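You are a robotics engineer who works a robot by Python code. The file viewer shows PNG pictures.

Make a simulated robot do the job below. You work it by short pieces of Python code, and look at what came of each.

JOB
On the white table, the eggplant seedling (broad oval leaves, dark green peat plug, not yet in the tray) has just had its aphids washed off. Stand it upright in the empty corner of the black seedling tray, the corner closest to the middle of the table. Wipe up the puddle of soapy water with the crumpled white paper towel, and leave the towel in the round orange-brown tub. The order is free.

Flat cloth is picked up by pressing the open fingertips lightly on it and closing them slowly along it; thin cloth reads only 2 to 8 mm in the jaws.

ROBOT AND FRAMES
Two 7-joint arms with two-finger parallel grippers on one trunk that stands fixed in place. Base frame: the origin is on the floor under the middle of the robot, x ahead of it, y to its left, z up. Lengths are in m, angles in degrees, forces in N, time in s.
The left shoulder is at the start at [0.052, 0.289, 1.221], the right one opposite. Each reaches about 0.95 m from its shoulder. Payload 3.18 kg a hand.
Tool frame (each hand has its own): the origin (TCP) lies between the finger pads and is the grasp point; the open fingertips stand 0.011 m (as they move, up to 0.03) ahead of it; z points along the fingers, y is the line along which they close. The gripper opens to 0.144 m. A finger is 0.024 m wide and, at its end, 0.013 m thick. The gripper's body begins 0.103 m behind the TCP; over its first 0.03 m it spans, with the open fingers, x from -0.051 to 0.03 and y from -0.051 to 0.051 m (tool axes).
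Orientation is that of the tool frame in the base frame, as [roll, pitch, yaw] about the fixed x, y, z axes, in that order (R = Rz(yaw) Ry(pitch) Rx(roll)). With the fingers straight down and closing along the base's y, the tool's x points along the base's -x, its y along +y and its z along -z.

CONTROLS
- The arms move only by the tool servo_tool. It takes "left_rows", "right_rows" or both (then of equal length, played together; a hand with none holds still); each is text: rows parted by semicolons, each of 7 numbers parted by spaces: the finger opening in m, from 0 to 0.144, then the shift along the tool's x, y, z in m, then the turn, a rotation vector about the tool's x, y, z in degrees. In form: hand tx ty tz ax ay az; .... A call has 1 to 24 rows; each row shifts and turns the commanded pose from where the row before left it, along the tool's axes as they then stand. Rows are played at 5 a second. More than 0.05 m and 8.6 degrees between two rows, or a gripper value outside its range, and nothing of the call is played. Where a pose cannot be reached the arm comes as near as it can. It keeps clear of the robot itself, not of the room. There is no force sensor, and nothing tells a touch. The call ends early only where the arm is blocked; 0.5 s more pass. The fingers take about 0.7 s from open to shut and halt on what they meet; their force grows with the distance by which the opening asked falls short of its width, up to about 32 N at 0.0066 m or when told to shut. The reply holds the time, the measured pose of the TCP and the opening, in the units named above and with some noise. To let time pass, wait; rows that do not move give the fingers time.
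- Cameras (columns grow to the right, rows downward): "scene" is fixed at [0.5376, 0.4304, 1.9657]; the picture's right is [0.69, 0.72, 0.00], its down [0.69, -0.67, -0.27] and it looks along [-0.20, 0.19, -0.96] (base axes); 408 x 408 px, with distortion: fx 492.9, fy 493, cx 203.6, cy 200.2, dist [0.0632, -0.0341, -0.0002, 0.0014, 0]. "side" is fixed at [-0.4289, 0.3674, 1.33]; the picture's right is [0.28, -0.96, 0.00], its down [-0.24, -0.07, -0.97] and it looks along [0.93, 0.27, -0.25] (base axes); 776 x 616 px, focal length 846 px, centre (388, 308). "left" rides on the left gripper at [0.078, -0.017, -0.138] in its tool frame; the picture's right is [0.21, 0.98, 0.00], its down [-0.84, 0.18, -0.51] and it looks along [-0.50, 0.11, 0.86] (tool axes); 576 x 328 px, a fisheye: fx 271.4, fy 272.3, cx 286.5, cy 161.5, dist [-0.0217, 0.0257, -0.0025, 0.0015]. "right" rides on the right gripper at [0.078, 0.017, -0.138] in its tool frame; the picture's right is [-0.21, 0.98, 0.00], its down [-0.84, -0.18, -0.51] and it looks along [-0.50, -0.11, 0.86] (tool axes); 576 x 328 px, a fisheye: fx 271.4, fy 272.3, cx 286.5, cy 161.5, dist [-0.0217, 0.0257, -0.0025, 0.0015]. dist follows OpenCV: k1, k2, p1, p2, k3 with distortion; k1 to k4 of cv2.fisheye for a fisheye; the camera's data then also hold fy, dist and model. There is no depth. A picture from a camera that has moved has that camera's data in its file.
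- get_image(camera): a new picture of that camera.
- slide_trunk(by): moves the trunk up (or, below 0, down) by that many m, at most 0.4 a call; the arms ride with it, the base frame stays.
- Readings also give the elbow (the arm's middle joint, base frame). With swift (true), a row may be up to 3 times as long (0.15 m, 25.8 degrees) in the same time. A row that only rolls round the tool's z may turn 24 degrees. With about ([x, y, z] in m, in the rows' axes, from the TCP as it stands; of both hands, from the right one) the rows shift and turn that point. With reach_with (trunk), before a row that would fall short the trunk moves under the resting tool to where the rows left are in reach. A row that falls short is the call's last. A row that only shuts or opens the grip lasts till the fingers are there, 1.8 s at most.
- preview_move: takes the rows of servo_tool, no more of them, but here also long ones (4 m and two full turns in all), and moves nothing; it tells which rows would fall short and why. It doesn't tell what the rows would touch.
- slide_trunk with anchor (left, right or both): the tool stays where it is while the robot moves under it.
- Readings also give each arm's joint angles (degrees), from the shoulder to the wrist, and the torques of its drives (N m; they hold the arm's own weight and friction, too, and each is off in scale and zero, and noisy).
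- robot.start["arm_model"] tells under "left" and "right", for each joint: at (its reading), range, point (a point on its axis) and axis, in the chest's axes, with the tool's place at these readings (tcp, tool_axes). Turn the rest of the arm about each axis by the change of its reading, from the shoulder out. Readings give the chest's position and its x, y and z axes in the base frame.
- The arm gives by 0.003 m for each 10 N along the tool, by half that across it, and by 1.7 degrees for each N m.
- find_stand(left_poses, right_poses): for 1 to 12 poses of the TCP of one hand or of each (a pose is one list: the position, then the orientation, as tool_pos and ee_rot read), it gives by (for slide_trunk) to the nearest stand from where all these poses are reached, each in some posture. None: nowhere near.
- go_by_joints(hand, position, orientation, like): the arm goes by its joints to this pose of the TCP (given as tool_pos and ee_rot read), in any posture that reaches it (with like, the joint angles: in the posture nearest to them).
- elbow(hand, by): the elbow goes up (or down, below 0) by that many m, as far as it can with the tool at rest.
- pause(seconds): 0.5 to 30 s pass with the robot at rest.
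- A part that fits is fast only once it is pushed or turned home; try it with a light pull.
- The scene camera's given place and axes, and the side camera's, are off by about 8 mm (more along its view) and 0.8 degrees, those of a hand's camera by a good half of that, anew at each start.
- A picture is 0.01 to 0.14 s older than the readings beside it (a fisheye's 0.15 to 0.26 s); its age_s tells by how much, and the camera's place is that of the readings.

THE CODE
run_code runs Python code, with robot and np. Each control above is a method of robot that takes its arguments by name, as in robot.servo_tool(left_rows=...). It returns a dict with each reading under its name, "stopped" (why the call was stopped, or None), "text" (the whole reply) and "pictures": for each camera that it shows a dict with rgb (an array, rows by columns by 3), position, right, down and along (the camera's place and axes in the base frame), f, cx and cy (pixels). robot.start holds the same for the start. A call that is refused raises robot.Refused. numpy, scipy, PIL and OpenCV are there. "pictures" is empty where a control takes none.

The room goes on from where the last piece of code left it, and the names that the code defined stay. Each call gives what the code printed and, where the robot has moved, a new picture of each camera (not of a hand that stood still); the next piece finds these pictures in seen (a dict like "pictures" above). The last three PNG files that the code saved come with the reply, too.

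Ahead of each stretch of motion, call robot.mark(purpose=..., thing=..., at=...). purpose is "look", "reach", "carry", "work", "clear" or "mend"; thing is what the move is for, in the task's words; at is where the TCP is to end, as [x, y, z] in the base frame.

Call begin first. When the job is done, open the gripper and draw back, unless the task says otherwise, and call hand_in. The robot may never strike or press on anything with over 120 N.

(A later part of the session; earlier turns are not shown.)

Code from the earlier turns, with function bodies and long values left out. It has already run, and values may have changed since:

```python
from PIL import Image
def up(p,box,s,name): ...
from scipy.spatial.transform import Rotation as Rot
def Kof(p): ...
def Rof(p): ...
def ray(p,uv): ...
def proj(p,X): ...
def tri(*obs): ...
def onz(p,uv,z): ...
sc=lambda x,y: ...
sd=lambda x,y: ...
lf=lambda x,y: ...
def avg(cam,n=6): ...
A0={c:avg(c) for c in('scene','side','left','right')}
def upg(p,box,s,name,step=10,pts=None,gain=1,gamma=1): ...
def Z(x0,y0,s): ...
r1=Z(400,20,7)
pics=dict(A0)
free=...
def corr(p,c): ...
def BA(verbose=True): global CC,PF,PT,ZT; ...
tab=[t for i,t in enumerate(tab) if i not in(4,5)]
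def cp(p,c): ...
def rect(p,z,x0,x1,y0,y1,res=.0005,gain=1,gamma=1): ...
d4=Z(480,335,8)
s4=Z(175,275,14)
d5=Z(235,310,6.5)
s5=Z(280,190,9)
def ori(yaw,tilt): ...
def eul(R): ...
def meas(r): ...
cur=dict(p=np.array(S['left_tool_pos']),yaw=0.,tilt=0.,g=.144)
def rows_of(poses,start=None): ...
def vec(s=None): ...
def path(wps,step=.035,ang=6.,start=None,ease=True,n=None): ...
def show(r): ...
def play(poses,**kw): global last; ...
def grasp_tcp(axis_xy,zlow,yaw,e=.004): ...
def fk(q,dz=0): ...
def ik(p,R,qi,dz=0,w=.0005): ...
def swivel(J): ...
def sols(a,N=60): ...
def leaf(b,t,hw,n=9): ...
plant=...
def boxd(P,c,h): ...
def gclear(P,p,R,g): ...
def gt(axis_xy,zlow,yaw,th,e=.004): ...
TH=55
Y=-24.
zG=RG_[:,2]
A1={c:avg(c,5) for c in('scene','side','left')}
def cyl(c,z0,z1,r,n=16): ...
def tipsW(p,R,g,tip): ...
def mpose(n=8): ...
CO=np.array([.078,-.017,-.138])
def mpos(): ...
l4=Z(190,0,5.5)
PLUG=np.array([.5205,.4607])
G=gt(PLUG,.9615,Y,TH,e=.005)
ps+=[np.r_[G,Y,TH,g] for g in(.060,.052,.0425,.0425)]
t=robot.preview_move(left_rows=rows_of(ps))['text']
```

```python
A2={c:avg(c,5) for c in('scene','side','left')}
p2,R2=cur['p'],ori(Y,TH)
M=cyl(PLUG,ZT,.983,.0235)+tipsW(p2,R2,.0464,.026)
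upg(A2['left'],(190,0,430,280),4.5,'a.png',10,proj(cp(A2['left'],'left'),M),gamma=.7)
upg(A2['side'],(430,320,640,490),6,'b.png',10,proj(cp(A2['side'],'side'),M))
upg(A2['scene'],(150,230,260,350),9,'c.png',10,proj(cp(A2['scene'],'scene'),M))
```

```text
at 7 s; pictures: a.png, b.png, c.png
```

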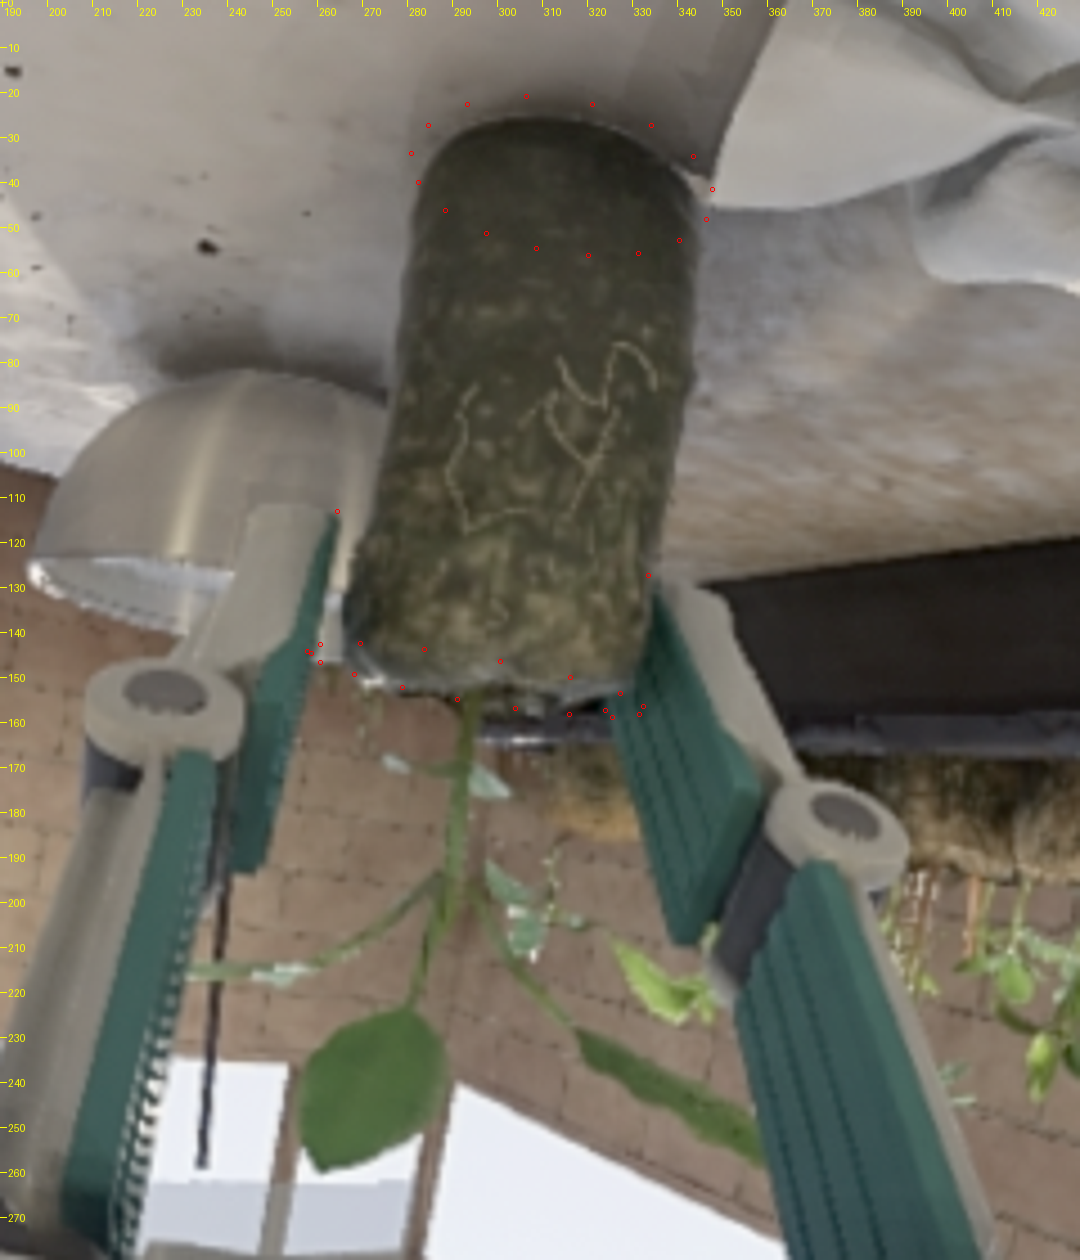

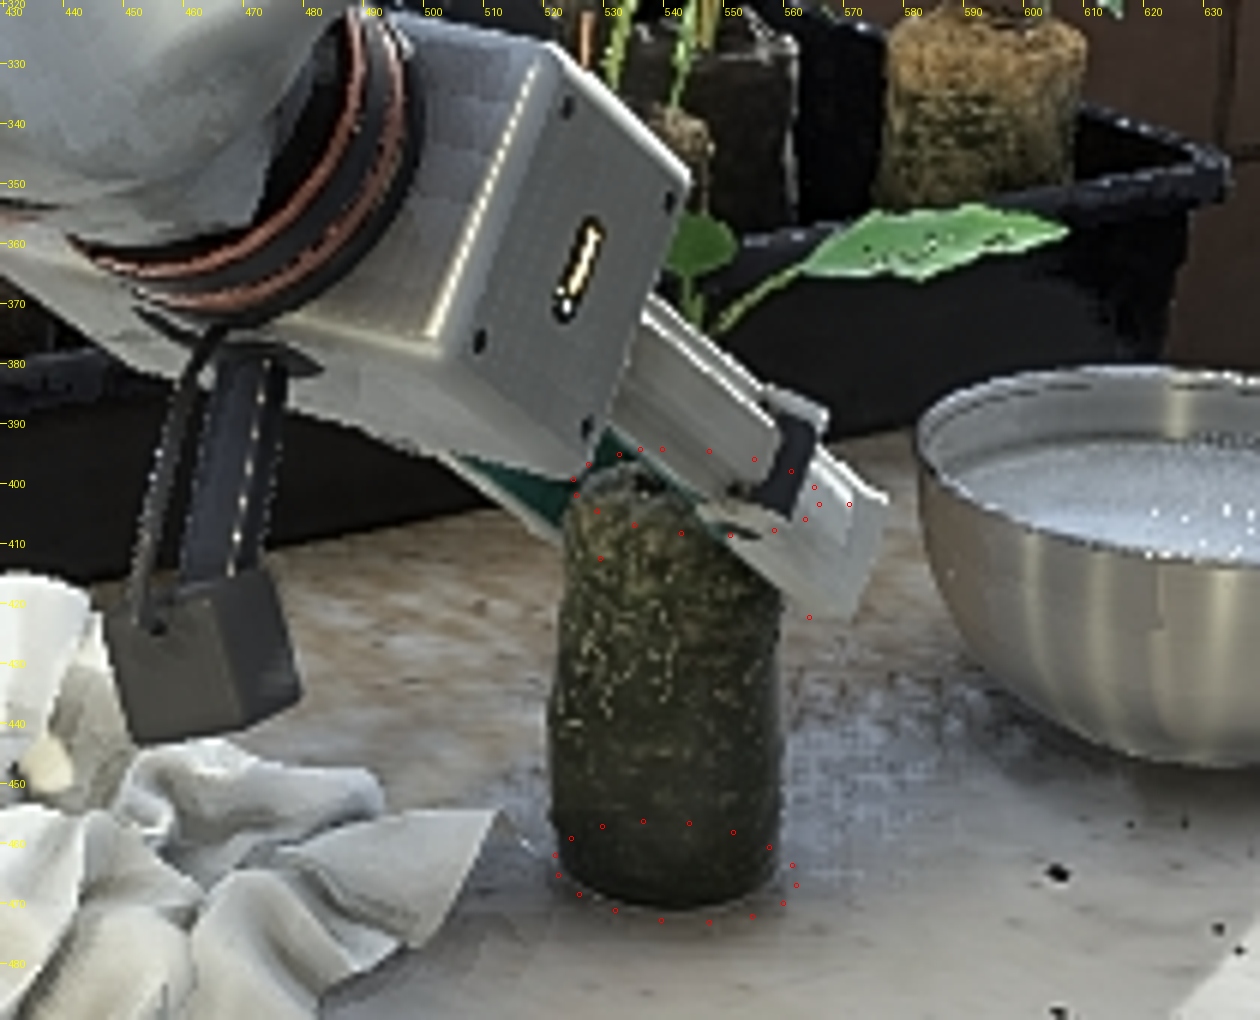

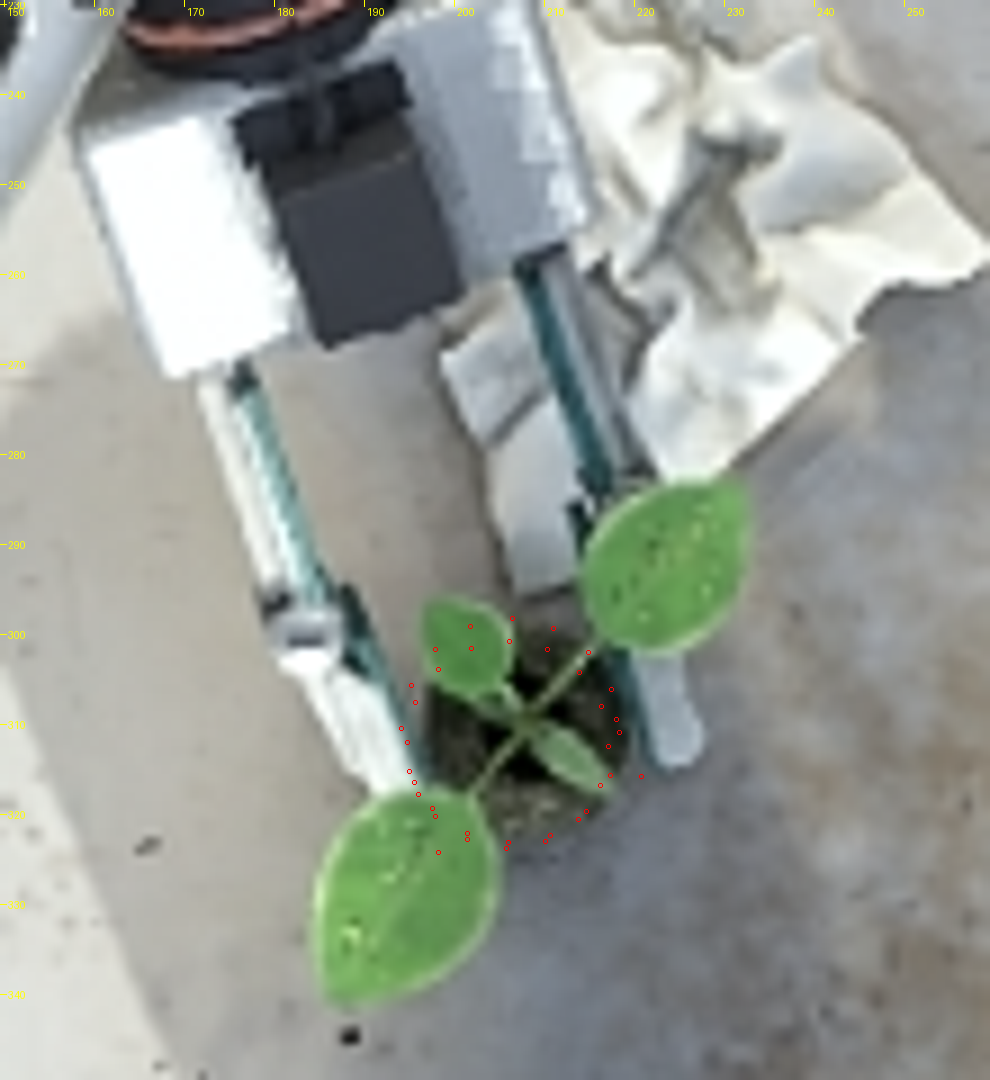

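```python
C,D=cp(A0['scene'],'scene'),cp(A0['side'],'side')
a,b,c_,d_=[onz(C,s5(*q),.961)[:2] for q in[(148,200),(165,1240),(200,165),(860,178)]]
V=(b-a)/np.linalg.norm(b-a);U=(d_-c_)/np.linalg.norm(d_-c_)
t=np.linalg.solve(np.c_[V,-U],c_-a);K=a+t[0]*V;print(K,U,V)
NB=tri((C,s5(292,612)),(D,d5(930,350)))[0];print(NB,(NB[:2]-K)@U,(NB[:2]-K)@V)
TG=K+.037*U+.040*V;print(TG)
OFF=G[:2]-np.array([.5215,.4625])
gq=.0425
def W(x,y,dz,g=None): return np.r_[np.array([x,y])+OFF,G[2]+dz,Y,TH,gq if g is None else g]
ps=path([W(.5215,.466,.03),W(.515,.53,.078),W(.508,.64,.088),W(.522,.722,.086),W(TG[0],TG[1],.072)],step=.03)
print(ps.round(3))
t=robot.preview_move(left_rows=rows_of(ps))['text'];print(t)
if 'every row' in t:
    robot.mark(purpose='carry',thing='eggplant seedling',at=[float(v) for v in W(*TG,.003)[:3]])
    play(ps)
```

```text
[0.49929298 0.74363293] [0.70875006 0.70545967] [ 0.69393761 -0.72003514]
[0.5922 0.6855 0.9851] 0.024837417448253893 0.10632943320154165
[0.55327423 0.74093354]
[[  0.512   0.465   1.    -24.     55.      0.042]
 [  0.512   0.473   1.027 -24.     55.      0.042]
 [  0.509   0.492   1.046 -24.     55.      0.042]
 [  0.507   0.516   1.059 -24.     55.      0.042]
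 [  0.504   0.543   1.066 -24.     55.      0.042]
 [  0.502   0.57    1.07  -24.     55.      0.042]
 [  0.5     0.598   1.073 -24.     55.      0.042]
 [  0.499   0.626   1.074 -24.     55.      0.042]
 [  0.499   0.653   1.074 -24.     55.      0.042]
 [  0.501   0.681   1.074 -24.     55.      0.042]
 [  0.507   0.708   1.073 -24.     55.      0.042]
 [  0.519   0.732   1.07  -24.     55.      0.042]
 [  0.535   0.74    1.062 -24.     55.      0.042]
 [  0.544   0.743   1.058 -24.     55.      0.042]]
every row is in reach
{'stopped': None, 'time_s': 10.8, 'left_tool_pos': [0.5434, 0.7425, 1.0572], 'left_ee_rot': [179.8, 54.9, 156.0], 'left_finger_gap': 0.0464, 'left_joint angles': [121.8, 36.6, 121.7, 67.8, 60.9, 102.6, 24.1], 'left_joint torques': [14.25, -11.54, -4.05, -7.9, 1.33, 1.04, 0.19], 'left_elbow': [0.2977, 0.5261, 1.3491], 'chest position': [0.0322, 0.0009, 1.2219]}
err mm [-0.3 -0.5 -1. ] deg [0.15 0.04 0.16]
at 11 s; pictures: scene, left, side
```

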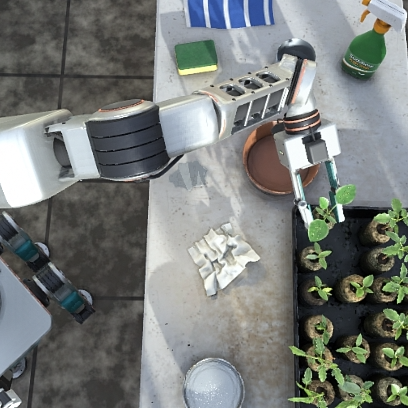

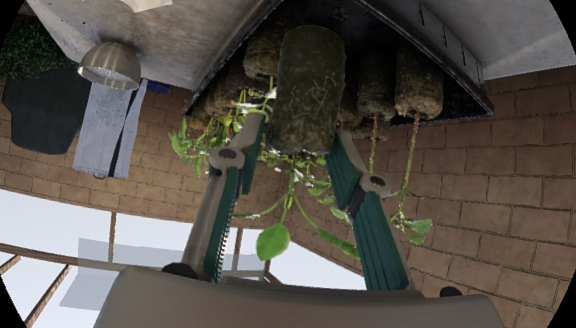

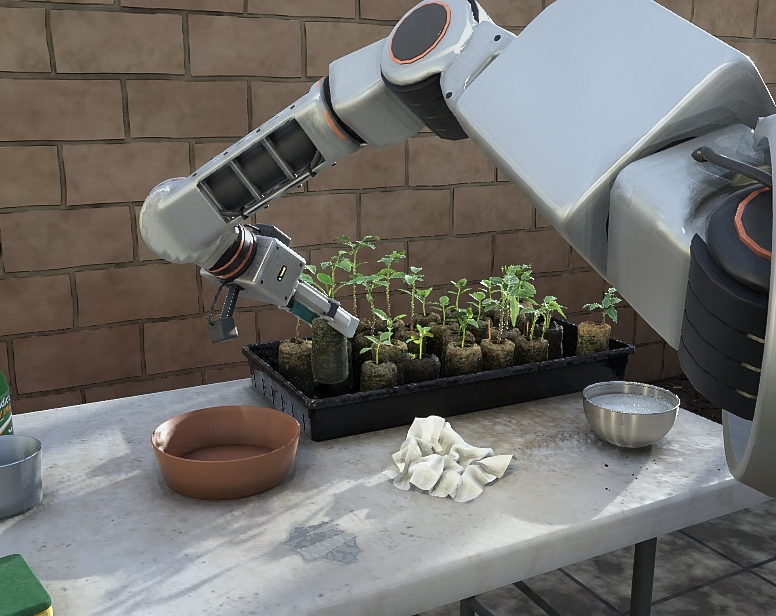

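```python
A3={c:avg(c,6) for c in('scene','side','left')}
rim=[np.r_[K+s*U,.961] for s in np.arange(0,.25,.02)]+[np.r_[K+s*V,.961] for s in np.arange(0,.3,.02)]
M=cyl(TG,ZT+.072,.983+.072,.0235)+rim+cyl(TG,ZT+.003,ZT+.003,.0235)
upg(A3['left'],(180,0,500,170),4.5,'a.png',10,proj(cp(A3['left'],'left'),M),gamma=.5)
upg(A3['side'],(190,250,430,450),5.5,'b.png',10,proj(cp(A3['side'],'side'),M),gamma=.7)
upg(A3['scene'],(270,160,390,290),9,'c.png',10,proj(cp(A3['scene'],'scene'),M),gamma=.7)
```

```text
at 11 s; pictures: a.png, b.png, c.png
```

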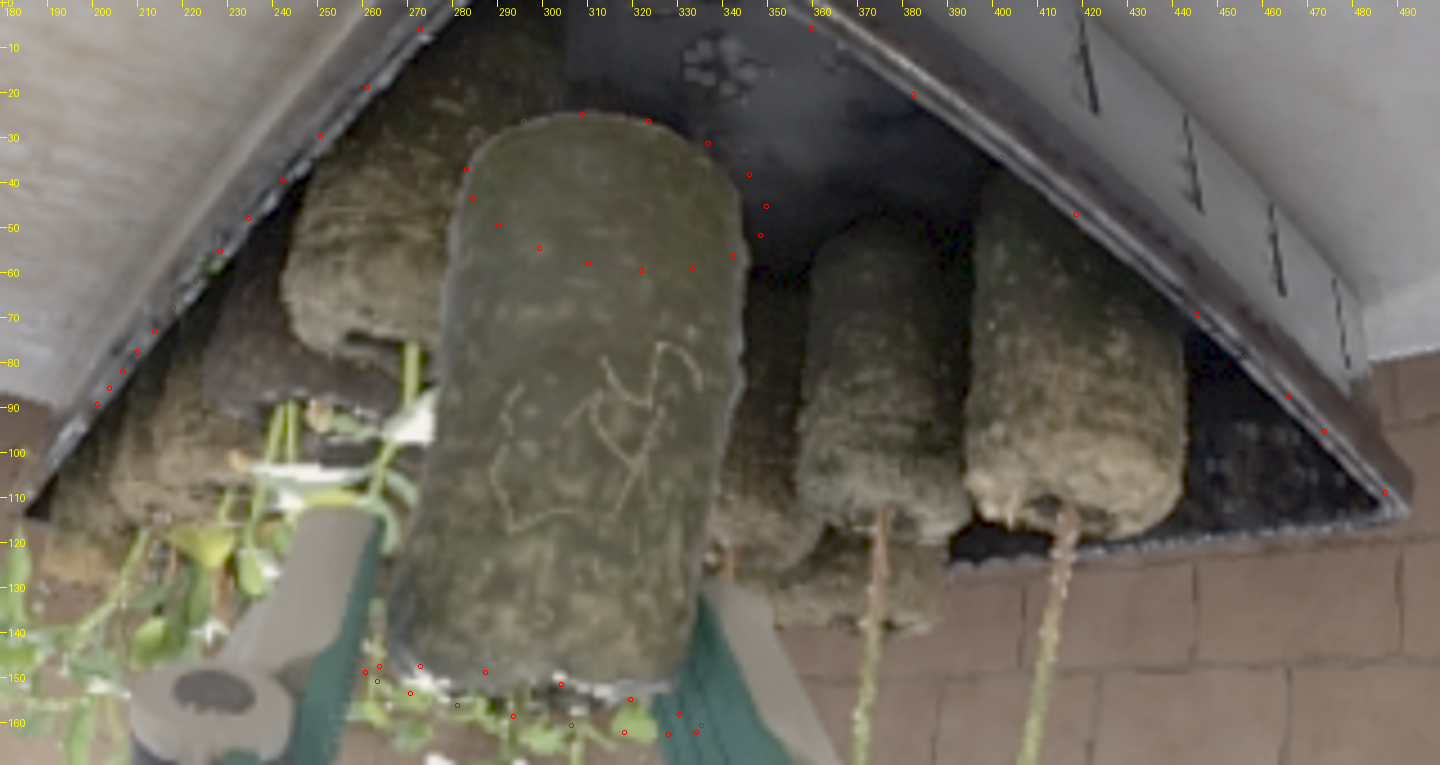

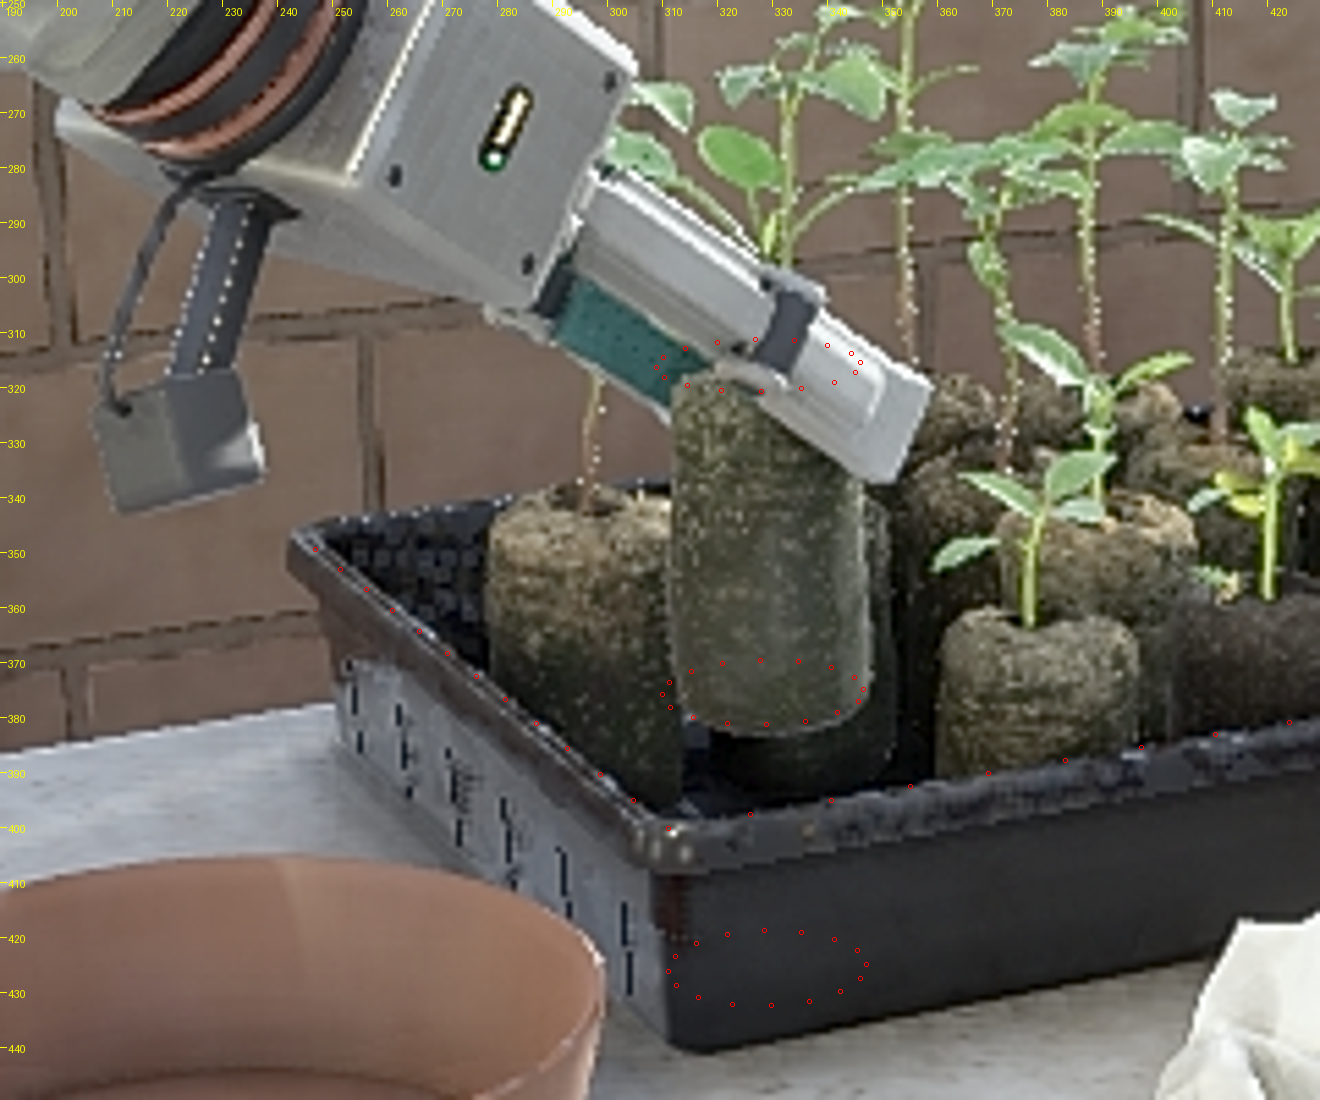

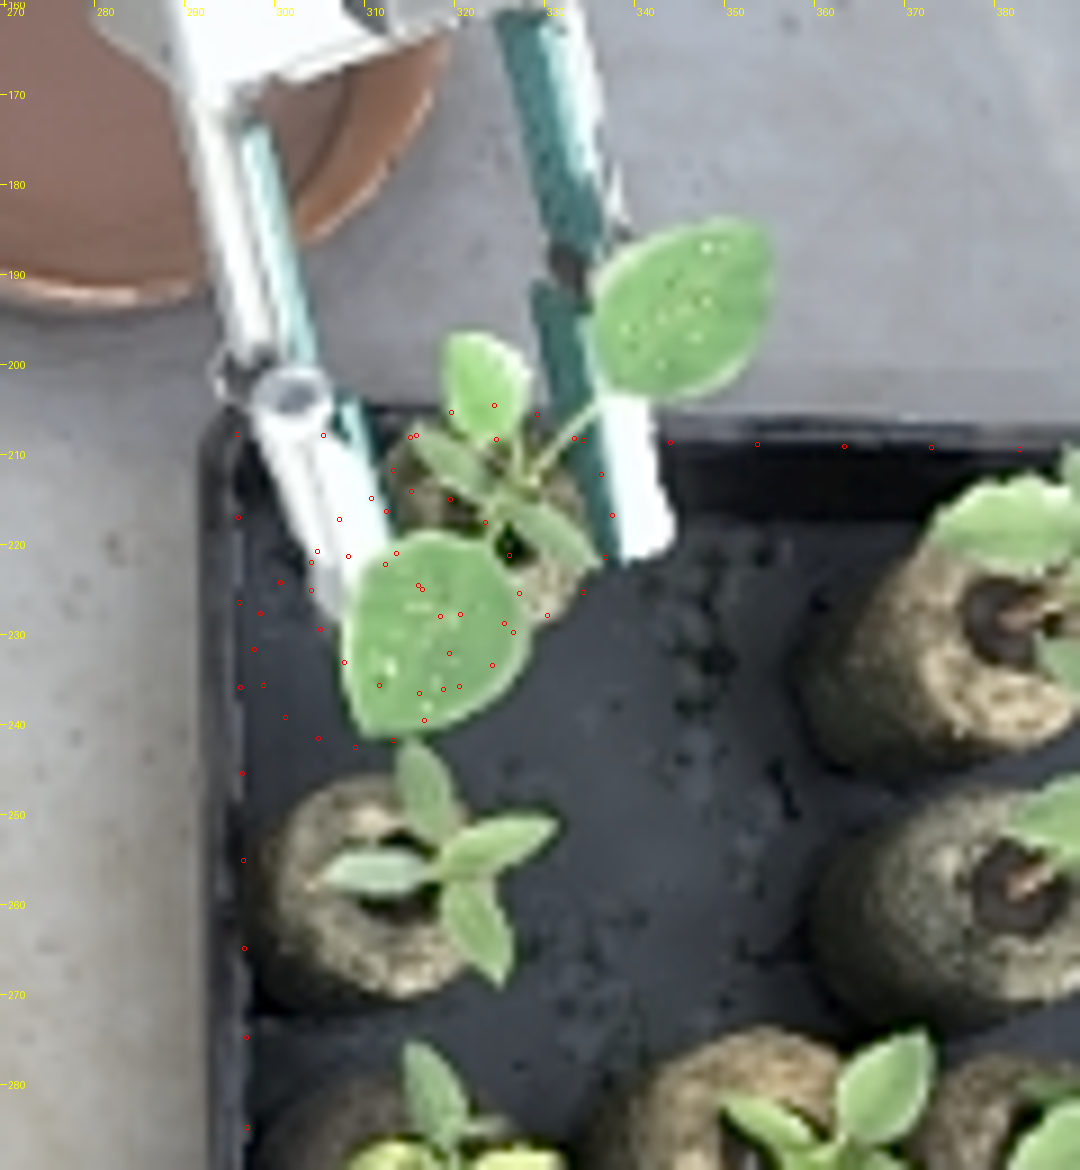

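```python
L3=cp(A3['left'],'left');L0=cp(A0['left'],'left')
ims=[rect(p,.906,.5,.7,.68,.88,res=.0004,gain=2,gamma=.6) for p in(C,L3,L0)]
im=Image.new('RGB',(1500,500));[im.paste(i,(500*k,0)) for k,i in enumerate(ims)];im.save('a.png')
```

```text
at 11 s; pictures: a.png
```

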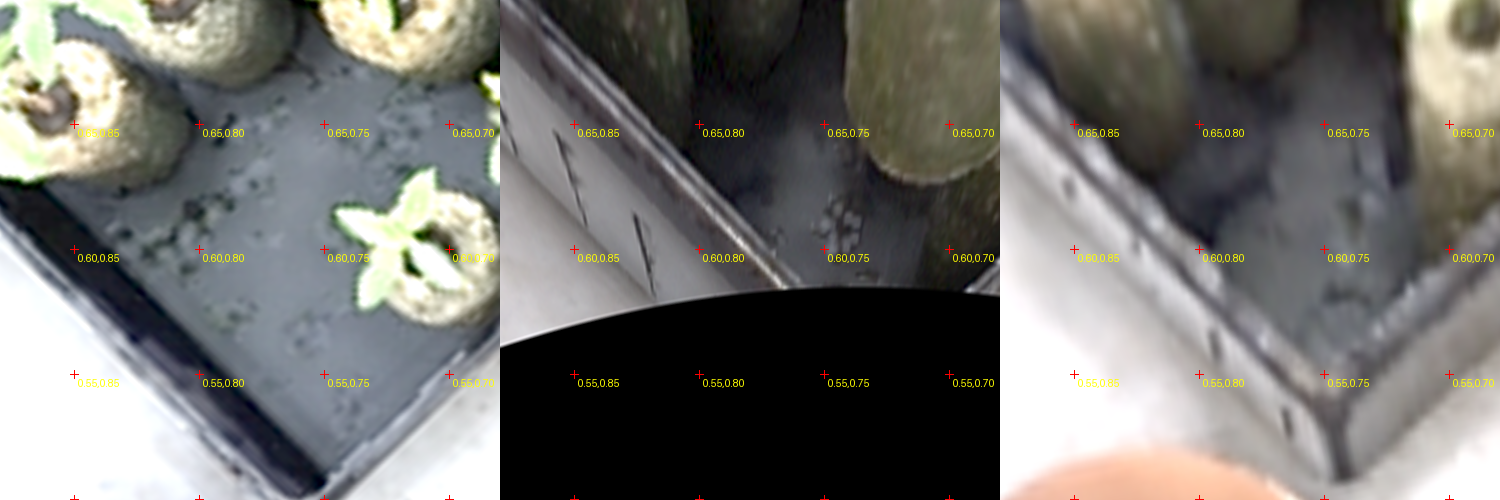

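```python
ps=[W(*TG,dz) for dz in(.062,.045,.029,.016,.008,.0045,.003)]
robot.mark(purpose='carry',thing='eggplant seedling',at=[float(v) for v in ps[-1][:3]])
play(ps)
A4={c:avg(c,5) for c in('scene','side','left')}
M=cyl(TG,ZT+.003,.983+.003,.0235)+rim
upg(A4['left'],(180,0,500,200),4.5,'a.png',10,proj(cp(A4['left'],'left'),M),gamma=.5)
upg(A4['side'],(190,280,430,450),5.5,'b.png',10,proj(cp(A4['side'],'side'),M),gamma=.7)
upg(A4['scene'],(270,160,390,290),9,'c.png',10,proj(cp(A4['scene'],'scene'),M),gamma=.7)
```

```text
{'stopped': None, 'time_s': 12.5, 'left_tool_pos': [0.544, 0.7414, 0.9899], 'left_ee_rot': [179.6, 55.0, 156.0], 'left_finger_gap': 0.0464, 'left_joint angles': [114.5, 40.2, 128.6, 65.5, 64.7, 98.6, 21.7], 'left_joint torques': [14.41, -8.43, -3.88, -7.83, 1.28, 1.03, 0.12], 'left_elbow': [0.2996, 0.5419, 1.3105], 'chest position': [0.0323, 0.001, 1.2215]}
err mm [ 0.3 -1.6  0.7] deg [ 0.21 -0.09  0.33]
at 13 s; pictures: scene, left, side, a.png, b.png, c.png
```

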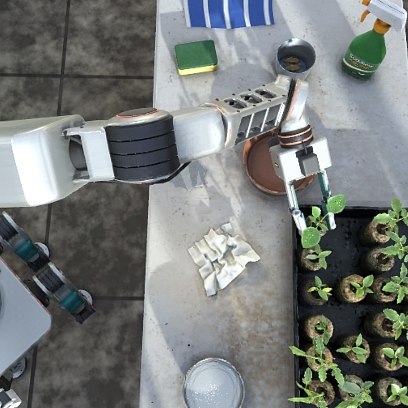

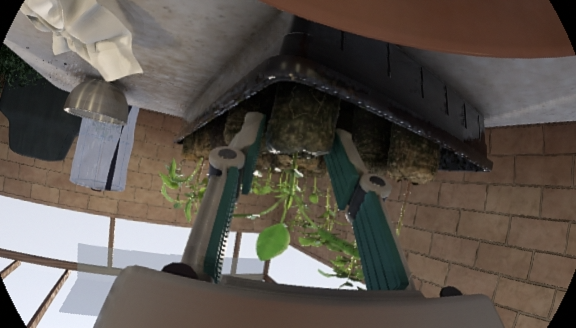

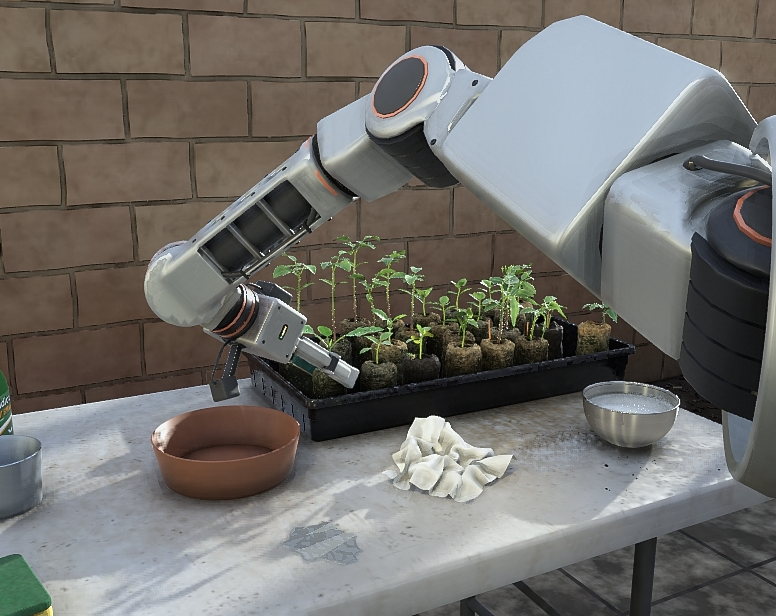

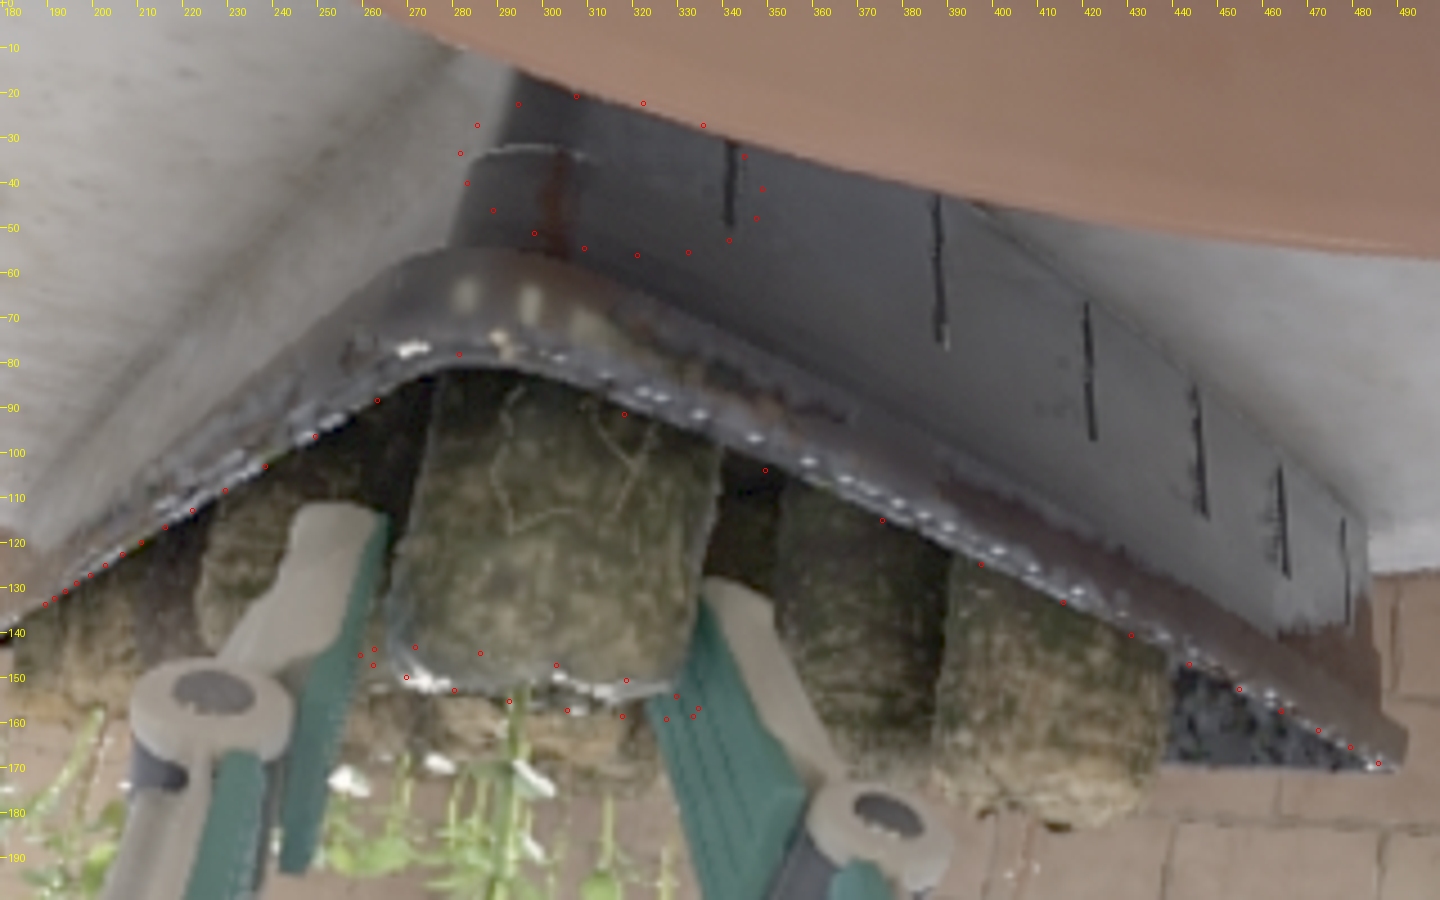

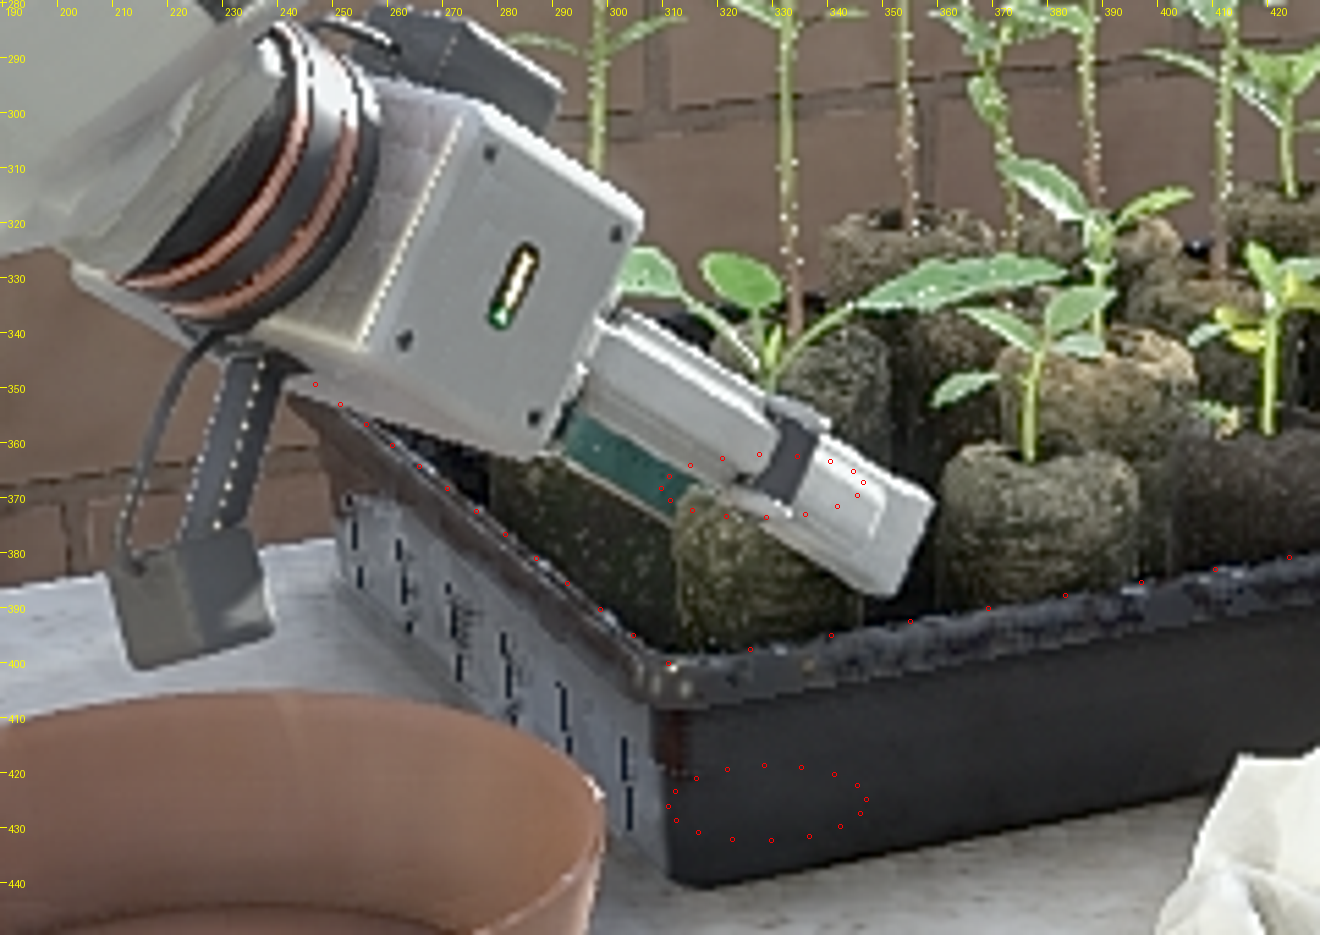

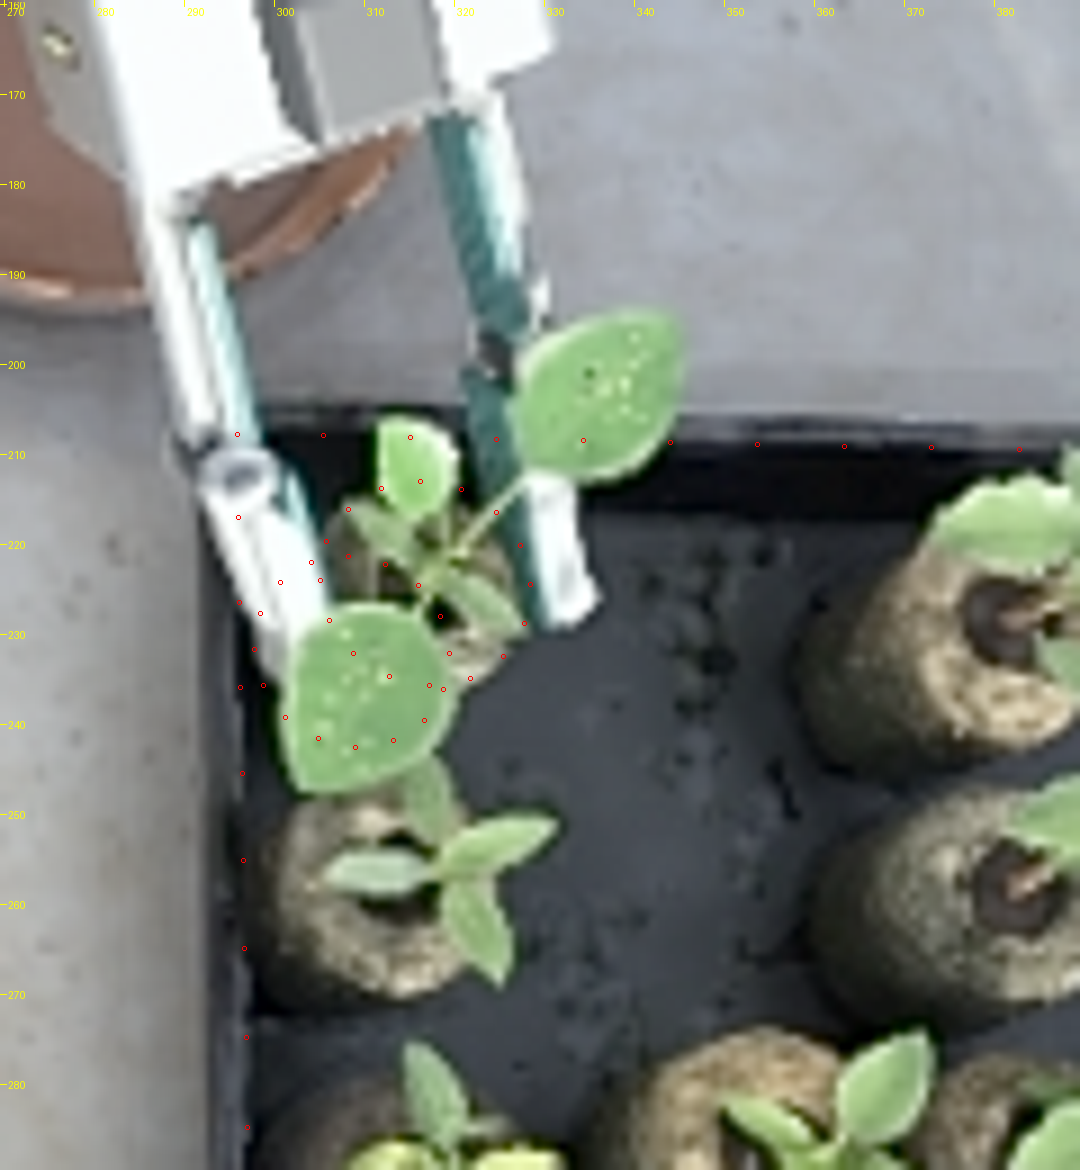

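```python
P=cur['p'].copy()
rel=[np.r_[P,Y,TH,.052],np.r_[P,Y,TH,.063]]+[np.r_[P-s*zG,Y,TH,g] for s,g in((.008,.064),(.028,.066),(.055,.068))]
st=dict(p=rel[-1][:3],yaw=Y,tilt=TH,g=.068)
TW=np.array([.455,.566]);YT=-12.
go=list(path([np.r_[P-.095*zG+[0,-.008,.003],Y,TH-5,.075],[.445,.68,1.06,-18,26,.11],[.452,.585,1.03,-13,5,.14],[*TW,.995,YT,0,.144]],start=st,step=.035,ang=6.5))
print(np.array(rel+go).round(3),len(rel+go))
pl_now=plant+np.r_[TG-[.519,.4605],.003]
print([round(1000*gclear(pl_now,q[:3],ori(q[3],q[4]),q[5])) for q in rel+go])
t=robot.preview_move(left_rows=rows_of(rel+go+[[*TW,.917,YT,0,.144],[*TW,.93,YT,0,.02],[.277,.642,.93,YT,0,.02],[.397,.805,1.02,YT,0,.02]]))['text'];print(t)
```

```text
[[  0.544   0.743   0.989 -24.     55.      0.052]
 [  0.544   0.743   0.989 -24.     55.      0.063]
 [  0.538   0.746   0.994 -24.     55.      0.064]
 [  0.523   0.752   1.005 -24.     55.      0.066]
 [  0.503   0.761   1.021 -24.     55.      0.068]
 [  0.491   0.764   1.031 -24.     53.523   0.07 ]
 [  0.47    0.766   1.048 -23.964  48.924   0.077]
 [  0.459   0.753   1.054 -22.988  43.177   0.085]
 [  0.452   0.731   1.057 -21.411  37.558   0.093]
 [  0.447   0.706   1.059 -19.684  31.983   0.101]
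 [  0.445   0.681   1.06  -18.091  26.368   0.109]
 [  0.446   0.657   1.058 -16.701  20.699   0.118]
 [  0.447   0.631   1.051 -15.317  15.029   0.127]
 [  0.45    0.604   1.041 -13.969   9.35    0.135]
 [  0.453   0.58    1.025 -12.737   3.743   0.141]
 [  0.454   0.57    1.005 -12.209   1.11    0.143]
 [  0.455   0.566   0.995 -12.     -0.      0.144]] 17
[11, 11, 10, 11, 13, 12, 22, 30, 37, 35, 35, 42, 55, 62, 64, 64, 65]
every row is in reach
at 13 s; pictures: scene, side
```

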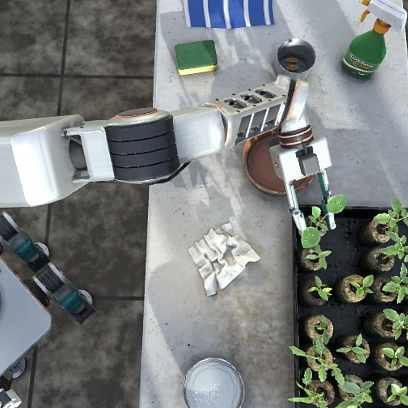

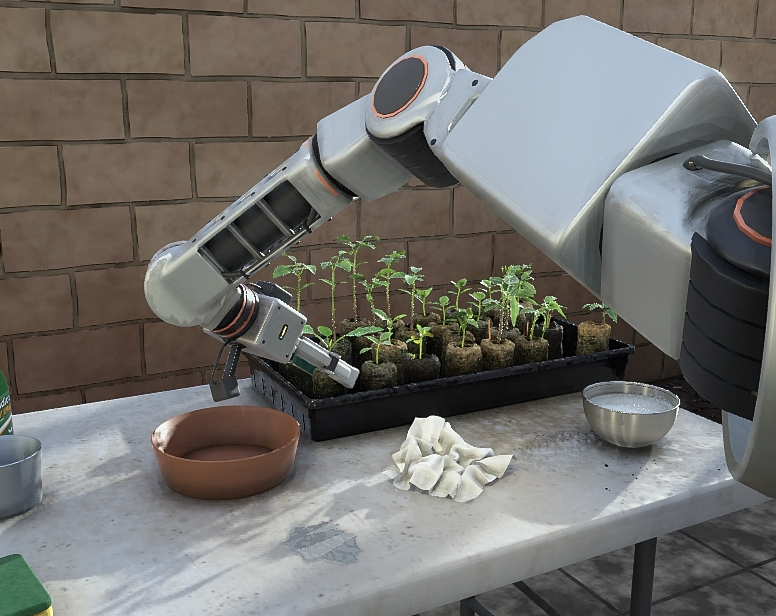

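```python
robot.mark(purpose='clear',thing='eggplant seedling',at=[float(v) for v in rel[-1][:3]])
play(rel)
robot.mark(purpose='reach',thing='paper towel',at=[float(TW[0]),float(TW[1]),.925])
play(go)
```

```text
{'stopped': None, 'time_s': 15.0, 'left_tool_pos': [0.5034, 0.7592, 1.0201], 'left_ee_rot': [179.6, 55.0, 156.0], 'left_finger_gap': 0.0685, 'left_joint angles': [120.5, 42.0, 122.9, 68.1, 59.1, 103.3, 18.5], 'left_joint torques': [13.27, -10.73, -4.21, -8.08, 0.85, 0.98, 0.07], 'left_elbow': [0.2788, 0.5499, 1.3311], 'chest position': [0.0323, 0.0008, 1.2214]}
err mm [ 0.9 -2.1 -0.7] deg [ 0.21 -0.09  0.33]
{'stopped': None, 'time_s': 18.4, 'left_tool_pos': [0.454, 0.5645, 0.9946], 'left_ee_rot': [-179.9, -0.1, 168.1], 'left_finger_gap': 0.1439, 'left_joint angles': [92.3, -13.9, 87.7, 102.0, 50.8, 112.9, 42.9], 'left_joint torques': [18.62, 0.24, -10.58, -2.39, 0.14, 0.07, 0.17], 'left_elbow': [0.4108, 0.231, 1.2308], 'chest position': [0.0327, -0.0004, 1.22]}
err mm [-1.  -1.5 -0.4] deg [-0.08  0.12  0.1 ]
at 18 s; pictures: scene, left, side
```

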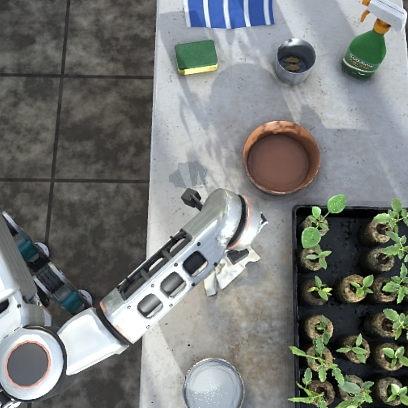

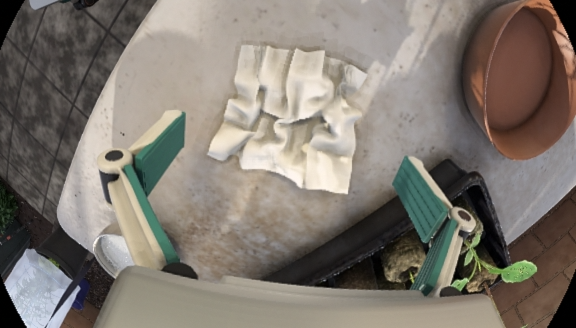

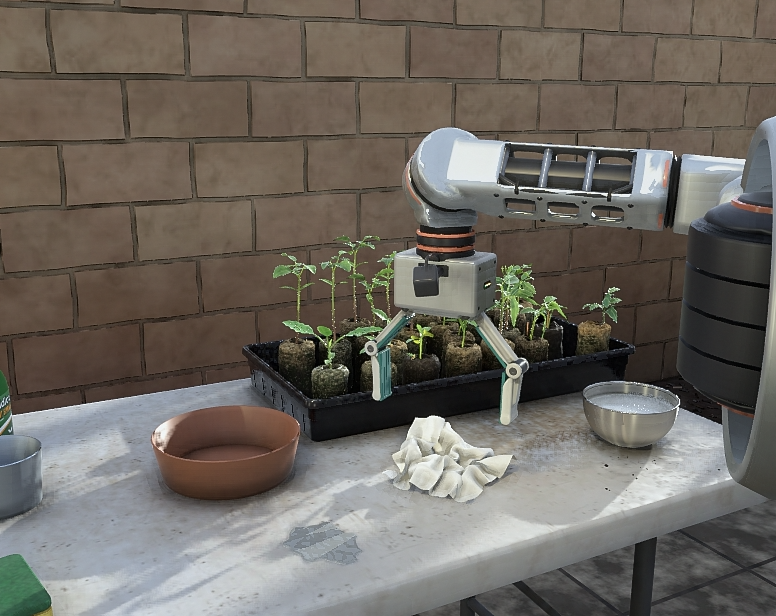

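```python
print(last['text'])
A5={c:avg(c,5) for c in('scene','side','left','right')}
upg(A5['right'],(0,0,576,328),2,'a.png',50)
upg(A5['left'],(180,20,400,220),6,'b.png',10)
print(robot.preview_move(left_rows=rows_of([[*TW,z,YT,0,.144] for z in(.975,.955,.935,.917)]))['text'])
print(robot.preview_move(left_rows=rows_of([[*TW,.917,YT,0,.144],[*TW,.93,YT,0,.02],[*TW,.96,YT,0,.02],[.277,.57,.95,YT,0,.02],[.277,.57,.92,YT,0,.02],[.277,.72,.92,YT,0,.02],[.397,.805,1.02,YT,0,.02]]))['text'])
```

```text
time_s: 18.4
left_tool_pos: [0.454, 0.5645, 0.9946]
left_ee_rot: [-179.9, -0.1, 168.1]
left_finger_gap: 0.1439
left_joint angles: [92.3, -13.9, 87.7, 102.0, 50.8, 112.9, 42.9]
left_joint torques: [18.62, 0.24, -10.58, -2.39, 0.14, 0.07, 0.17]
left_elbow: [0.4108, 0.231, 1.2308]
right_tool_pos: [0.4133, 0.0717, 1.1726]
right_ee_rot: [-180.0, -0.1, 180.0]
right_finger_gap: 0.1438
right_joint angles: [119.1, 0.5, -89.0, 87.5, -98.5, 112.7, -129.1]
right_joint torques: [20.93, 4.78, 9.84, -3.71, 0.09, -0.05, 0.1]
right_elbow: [0.3744, -0.2607, 1.3944]
left joints allow a turn about the tool's z of: [0.0, -40.0]
trunk travel left (down, up): [-0.301, 0.069]
chest position: [0.0327, -0.0004, 1.22]
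chest axes: [[0.9999, 0.0, -0.0122], [0.0, 1.0, 0.0], [0.0122, 0.0, 0.9999]]
every row is in reach
every row is in reach
at 18 s; pictures: scene, side, a.png, b.png
```

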